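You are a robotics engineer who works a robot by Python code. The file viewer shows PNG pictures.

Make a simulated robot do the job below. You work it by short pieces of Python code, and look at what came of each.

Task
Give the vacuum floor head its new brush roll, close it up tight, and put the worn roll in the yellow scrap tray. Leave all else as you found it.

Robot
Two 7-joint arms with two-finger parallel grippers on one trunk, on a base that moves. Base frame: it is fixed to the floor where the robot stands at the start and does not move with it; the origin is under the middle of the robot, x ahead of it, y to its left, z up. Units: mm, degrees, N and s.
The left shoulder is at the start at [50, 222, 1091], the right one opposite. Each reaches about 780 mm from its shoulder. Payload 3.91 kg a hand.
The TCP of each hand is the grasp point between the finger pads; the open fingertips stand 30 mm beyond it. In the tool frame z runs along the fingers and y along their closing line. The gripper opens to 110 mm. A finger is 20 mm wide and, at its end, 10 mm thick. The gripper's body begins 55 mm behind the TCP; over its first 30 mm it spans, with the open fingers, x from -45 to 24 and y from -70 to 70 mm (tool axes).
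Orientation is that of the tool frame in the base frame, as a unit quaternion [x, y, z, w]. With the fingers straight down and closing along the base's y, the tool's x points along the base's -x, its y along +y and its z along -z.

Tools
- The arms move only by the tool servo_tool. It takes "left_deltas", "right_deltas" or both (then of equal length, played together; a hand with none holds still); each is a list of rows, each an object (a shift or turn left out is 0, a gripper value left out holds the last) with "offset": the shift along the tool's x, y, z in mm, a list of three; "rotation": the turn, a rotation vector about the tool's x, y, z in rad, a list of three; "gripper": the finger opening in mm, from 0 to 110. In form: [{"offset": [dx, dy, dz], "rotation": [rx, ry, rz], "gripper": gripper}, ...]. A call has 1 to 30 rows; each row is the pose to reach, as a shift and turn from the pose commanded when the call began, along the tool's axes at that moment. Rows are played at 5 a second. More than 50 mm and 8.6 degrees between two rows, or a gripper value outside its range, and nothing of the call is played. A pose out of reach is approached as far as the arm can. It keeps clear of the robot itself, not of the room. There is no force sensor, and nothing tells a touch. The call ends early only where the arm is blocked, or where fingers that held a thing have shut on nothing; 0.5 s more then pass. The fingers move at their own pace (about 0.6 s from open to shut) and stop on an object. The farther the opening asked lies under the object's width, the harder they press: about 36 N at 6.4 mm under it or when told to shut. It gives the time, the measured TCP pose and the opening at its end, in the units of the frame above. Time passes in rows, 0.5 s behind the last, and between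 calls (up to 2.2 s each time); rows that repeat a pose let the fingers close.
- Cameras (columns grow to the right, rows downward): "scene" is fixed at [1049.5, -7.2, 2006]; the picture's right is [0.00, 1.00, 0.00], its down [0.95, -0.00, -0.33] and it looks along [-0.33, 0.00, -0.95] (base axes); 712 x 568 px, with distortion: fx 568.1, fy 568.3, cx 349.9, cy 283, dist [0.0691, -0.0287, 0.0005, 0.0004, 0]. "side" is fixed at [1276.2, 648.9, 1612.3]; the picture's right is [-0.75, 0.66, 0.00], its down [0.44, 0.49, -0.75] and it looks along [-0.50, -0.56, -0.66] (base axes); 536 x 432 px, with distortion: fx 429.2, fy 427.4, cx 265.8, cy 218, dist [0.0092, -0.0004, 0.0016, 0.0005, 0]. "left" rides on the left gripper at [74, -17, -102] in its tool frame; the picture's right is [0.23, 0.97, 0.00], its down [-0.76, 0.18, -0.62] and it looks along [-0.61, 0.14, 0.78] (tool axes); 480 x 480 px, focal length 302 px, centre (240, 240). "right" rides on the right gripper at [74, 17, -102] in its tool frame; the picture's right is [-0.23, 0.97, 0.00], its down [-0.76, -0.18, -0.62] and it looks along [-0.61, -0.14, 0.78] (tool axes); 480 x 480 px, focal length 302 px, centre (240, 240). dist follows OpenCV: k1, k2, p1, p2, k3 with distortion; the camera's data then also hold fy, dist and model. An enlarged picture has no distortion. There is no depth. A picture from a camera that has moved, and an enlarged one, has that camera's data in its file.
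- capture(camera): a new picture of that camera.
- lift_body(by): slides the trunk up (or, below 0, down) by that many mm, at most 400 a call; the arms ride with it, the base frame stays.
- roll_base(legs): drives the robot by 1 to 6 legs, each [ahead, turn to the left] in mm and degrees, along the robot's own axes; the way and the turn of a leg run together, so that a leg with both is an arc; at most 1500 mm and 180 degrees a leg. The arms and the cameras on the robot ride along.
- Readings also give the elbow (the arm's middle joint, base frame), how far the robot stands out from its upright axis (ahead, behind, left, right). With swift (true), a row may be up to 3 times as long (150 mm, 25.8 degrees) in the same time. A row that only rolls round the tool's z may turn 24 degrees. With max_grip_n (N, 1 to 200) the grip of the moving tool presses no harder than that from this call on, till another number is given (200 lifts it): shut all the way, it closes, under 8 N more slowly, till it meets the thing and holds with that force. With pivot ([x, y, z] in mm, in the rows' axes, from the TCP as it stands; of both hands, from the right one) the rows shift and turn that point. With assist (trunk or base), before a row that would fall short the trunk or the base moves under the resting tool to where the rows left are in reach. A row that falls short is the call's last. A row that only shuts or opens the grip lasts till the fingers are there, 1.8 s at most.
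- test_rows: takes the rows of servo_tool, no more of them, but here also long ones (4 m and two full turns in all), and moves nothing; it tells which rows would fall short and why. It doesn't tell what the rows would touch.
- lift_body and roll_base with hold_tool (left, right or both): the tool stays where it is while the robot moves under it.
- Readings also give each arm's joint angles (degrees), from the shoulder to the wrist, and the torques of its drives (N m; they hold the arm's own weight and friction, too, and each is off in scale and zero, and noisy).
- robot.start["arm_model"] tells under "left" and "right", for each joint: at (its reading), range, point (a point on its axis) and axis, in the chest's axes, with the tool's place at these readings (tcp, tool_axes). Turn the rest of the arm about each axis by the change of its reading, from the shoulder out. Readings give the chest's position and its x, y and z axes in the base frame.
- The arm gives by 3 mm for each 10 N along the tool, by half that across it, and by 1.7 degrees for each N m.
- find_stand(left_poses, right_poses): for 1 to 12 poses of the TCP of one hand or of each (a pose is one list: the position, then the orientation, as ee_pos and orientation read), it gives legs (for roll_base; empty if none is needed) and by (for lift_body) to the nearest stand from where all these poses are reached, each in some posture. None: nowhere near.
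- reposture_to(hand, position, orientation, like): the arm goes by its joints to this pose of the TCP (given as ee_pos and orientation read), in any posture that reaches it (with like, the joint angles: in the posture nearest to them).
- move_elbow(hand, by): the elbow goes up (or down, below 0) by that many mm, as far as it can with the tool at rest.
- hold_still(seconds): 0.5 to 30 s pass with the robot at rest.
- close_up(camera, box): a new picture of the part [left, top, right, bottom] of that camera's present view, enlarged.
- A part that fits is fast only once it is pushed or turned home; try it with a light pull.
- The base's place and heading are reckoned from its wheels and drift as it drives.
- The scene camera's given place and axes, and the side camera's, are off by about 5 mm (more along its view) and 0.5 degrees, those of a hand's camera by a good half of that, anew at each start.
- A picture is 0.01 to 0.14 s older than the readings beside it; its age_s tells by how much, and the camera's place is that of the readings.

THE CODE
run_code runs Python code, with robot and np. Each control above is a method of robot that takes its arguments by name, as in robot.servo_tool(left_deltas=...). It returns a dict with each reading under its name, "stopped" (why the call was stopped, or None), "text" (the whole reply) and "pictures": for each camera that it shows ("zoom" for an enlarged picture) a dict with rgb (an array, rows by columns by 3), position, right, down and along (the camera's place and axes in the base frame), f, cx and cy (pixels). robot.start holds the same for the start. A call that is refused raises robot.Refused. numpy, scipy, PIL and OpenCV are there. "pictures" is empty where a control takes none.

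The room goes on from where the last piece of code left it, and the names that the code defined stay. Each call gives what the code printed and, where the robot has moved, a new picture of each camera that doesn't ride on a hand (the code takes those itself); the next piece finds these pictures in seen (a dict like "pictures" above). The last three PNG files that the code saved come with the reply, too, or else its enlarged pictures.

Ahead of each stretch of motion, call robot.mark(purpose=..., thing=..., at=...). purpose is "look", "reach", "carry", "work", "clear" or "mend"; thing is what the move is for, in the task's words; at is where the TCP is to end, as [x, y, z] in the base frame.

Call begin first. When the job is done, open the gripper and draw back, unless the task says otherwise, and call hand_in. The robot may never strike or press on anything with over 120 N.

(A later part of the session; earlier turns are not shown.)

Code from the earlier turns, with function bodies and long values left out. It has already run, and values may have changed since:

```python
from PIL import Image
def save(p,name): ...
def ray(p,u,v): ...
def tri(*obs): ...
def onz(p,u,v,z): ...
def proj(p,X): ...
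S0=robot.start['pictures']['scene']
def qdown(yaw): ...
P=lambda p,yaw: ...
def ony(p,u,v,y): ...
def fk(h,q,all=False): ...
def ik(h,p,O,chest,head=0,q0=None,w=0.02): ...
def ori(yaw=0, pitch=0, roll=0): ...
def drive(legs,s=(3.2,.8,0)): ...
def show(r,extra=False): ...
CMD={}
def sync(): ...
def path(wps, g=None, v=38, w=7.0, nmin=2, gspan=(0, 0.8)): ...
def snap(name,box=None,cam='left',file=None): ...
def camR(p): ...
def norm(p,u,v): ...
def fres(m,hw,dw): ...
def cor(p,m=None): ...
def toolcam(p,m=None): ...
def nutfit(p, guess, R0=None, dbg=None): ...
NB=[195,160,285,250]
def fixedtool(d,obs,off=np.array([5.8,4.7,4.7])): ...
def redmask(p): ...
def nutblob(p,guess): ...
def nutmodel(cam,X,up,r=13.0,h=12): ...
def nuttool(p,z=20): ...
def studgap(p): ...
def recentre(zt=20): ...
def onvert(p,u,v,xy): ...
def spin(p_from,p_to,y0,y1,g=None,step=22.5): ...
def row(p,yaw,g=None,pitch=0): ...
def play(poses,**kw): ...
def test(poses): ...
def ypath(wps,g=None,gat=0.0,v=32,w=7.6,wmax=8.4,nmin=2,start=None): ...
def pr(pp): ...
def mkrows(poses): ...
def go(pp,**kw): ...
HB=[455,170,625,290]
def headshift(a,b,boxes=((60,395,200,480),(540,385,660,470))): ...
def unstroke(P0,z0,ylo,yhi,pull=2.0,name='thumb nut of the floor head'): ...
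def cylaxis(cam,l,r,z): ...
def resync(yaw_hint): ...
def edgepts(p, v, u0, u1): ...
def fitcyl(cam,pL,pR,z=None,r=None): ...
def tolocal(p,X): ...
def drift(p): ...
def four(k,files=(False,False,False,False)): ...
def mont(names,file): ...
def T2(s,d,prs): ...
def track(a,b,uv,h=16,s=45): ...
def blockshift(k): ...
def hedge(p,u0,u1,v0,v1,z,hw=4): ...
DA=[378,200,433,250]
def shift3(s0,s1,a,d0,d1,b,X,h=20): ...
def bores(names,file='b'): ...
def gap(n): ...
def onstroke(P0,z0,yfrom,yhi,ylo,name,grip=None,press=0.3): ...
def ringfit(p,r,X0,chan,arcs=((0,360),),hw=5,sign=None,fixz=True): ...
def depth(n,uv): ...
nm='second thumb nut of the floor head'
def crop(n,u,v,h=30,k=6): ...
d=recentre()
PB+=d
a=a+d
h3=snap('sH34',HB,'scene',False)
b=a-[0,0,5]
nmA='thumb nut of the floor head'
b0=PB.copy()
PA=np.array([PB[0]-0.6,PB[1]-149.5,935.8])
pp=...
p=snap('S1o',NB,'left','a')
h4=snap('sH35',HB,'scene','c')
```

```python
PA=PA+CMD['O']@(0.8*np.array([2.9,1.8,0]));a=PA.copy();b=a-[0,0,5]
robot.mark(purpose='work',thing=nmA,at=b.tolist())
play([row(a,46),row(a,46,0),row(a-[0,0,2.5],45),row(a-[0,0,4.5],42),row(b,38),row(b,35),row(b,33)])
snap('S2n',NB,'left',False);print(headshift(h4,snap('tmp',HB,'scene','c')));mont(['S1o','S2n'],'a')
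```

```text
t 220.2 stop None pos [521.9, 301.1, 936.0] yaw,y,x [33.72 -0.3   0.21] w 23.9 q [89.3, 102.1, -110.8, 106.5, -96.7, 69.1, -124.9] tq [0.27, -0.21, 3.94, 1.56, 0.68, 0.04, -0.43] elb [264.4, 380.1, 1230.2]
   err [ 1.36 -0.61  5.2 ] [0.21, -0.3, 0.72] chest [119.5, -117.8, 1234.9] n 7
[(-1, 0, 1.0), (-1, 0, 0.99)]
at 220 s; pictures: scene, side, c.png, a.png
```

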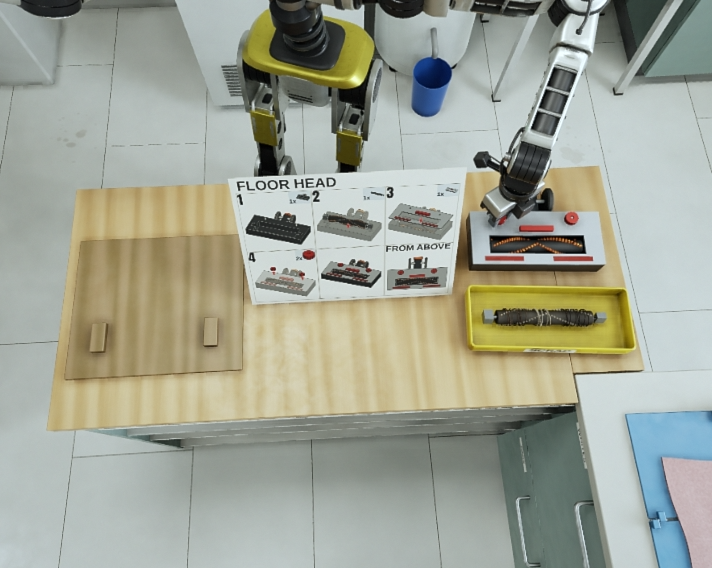

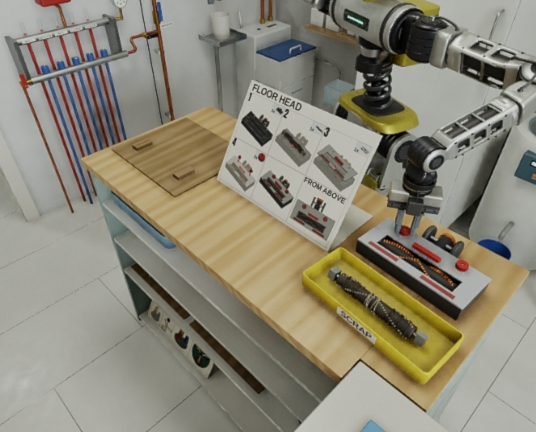

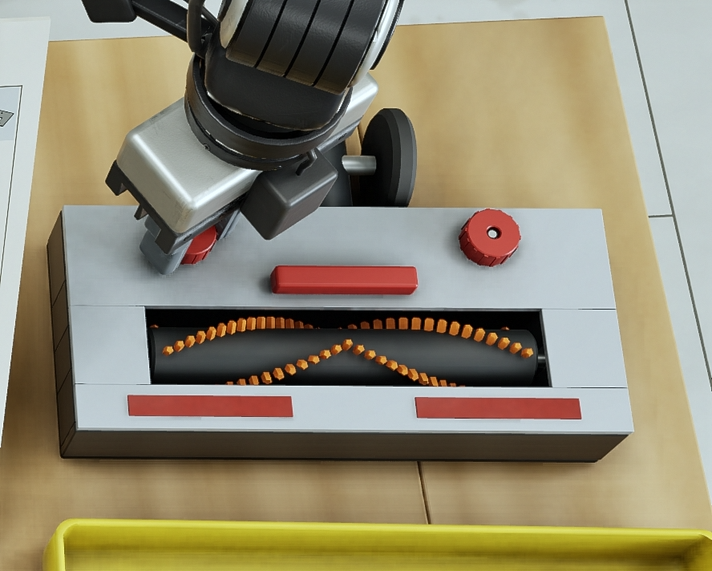

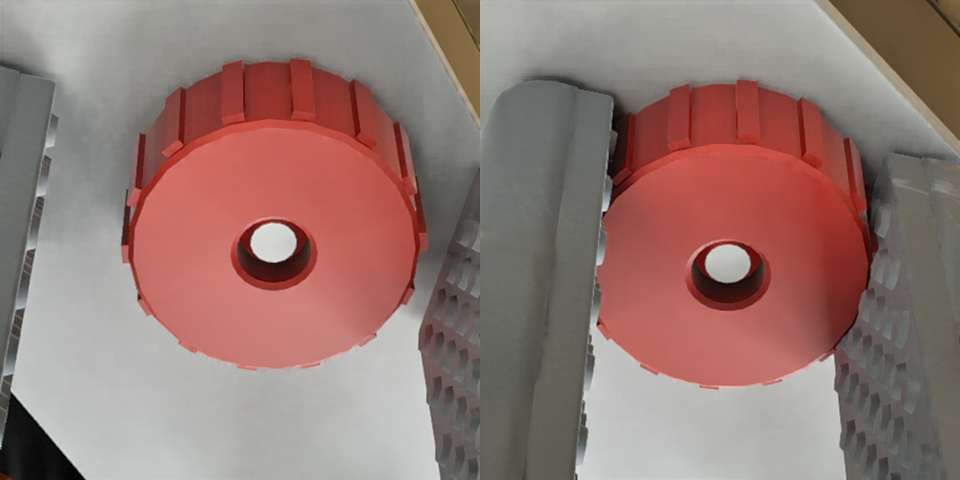

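```python
a0=PA.copy();y=33.7
pp=[row(a0,y),row(a0,y,40)]+ypath([(a0+[0,0,25],y),([505,335,1000],y),([470,385,1050],y)],v=30,g=110,gat=.6,start=(a0,y,0))
pr(pp)
robot.mark(purpose='clear',thing='floor head',at=pp[-1][0].tolist())
r=go(pp)
snap('sF',[450,160,650,365],'scene','a');snap('dF',[295,195,505,385],'side','b')
s=robot.capture(camera='scene')['pictures']['scene']
Image.fromarray(np.clip(np.abs(s['rgb'].astype(int)-S0['rgb'].astype(int))*3,0,255).astype(np.uint8)).save('c.png')
```

```text
[520.5 301.7 935.8] 34 0 None
[520.5 301.7 935.8] 34 0 40
[520.5 301.7 947.5] 34 0 None
[519.5 304.1 969.1] 34 0 None
[509.9 325.4 991. ] 34 0 None
[ 498.8  345.6 1011.4] 34 0 None
[ 486.   364.5 1030.7] 34 0 110
[ 475.6  378.2 1043.7] 34 0 110
[ 470.  385. 1050.] 34 0 110
9 every row is in reach
t 222.6 stop None pos [469.1, 386.2, 1049.3] yaw,y,x [33.72 -0.54 -0.2 ] w 109.6 q [97.6, 118.9, -93.9, 105.2, -92.7, 93.2, -144.2] tq [-0.44, -1.18, 8.41, 0.39, 0.02, 0.04, -0.09] elb [180.9, 374.7, 1222.3]
   err [-0.9  1.2 -0.7] [-0.2, -0.54, 0.02] chest [118.5, -115.7, 1239.6] n 9
at 223 s; pictures: scene, side, a.png, b.png, c.png
```

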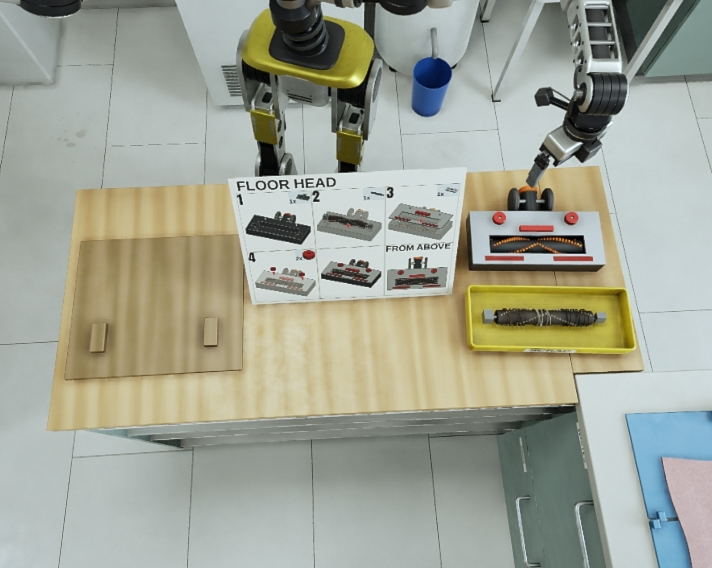

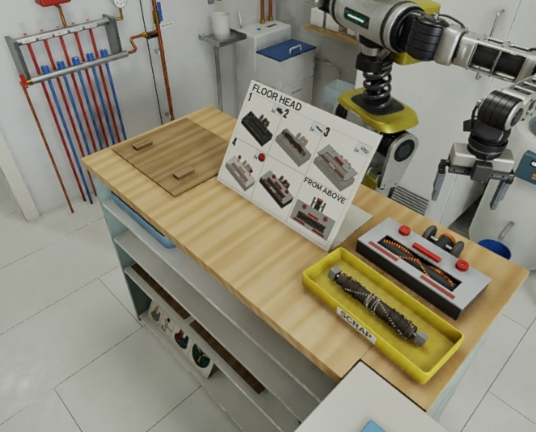

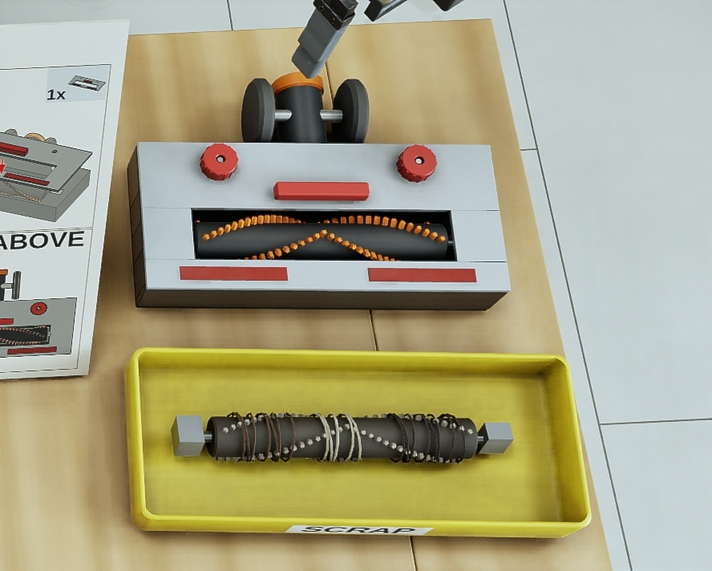

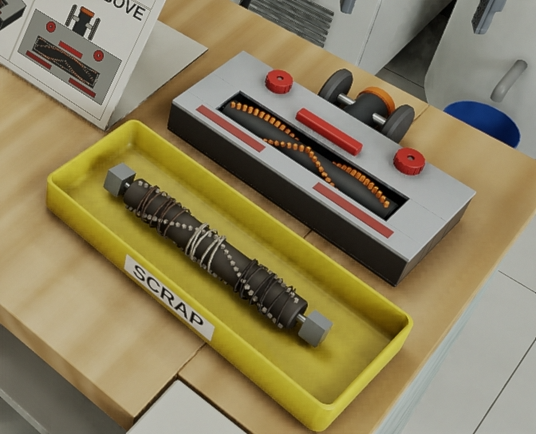

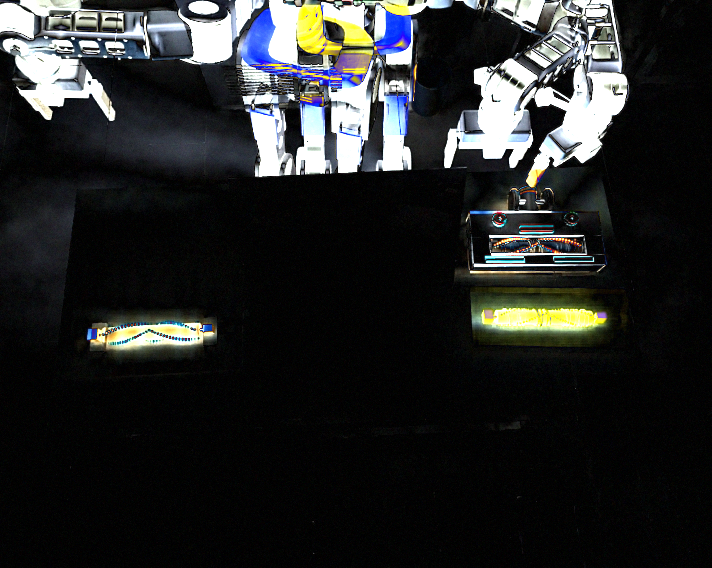

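Request:
hand_in()

```text
Handed in.
```

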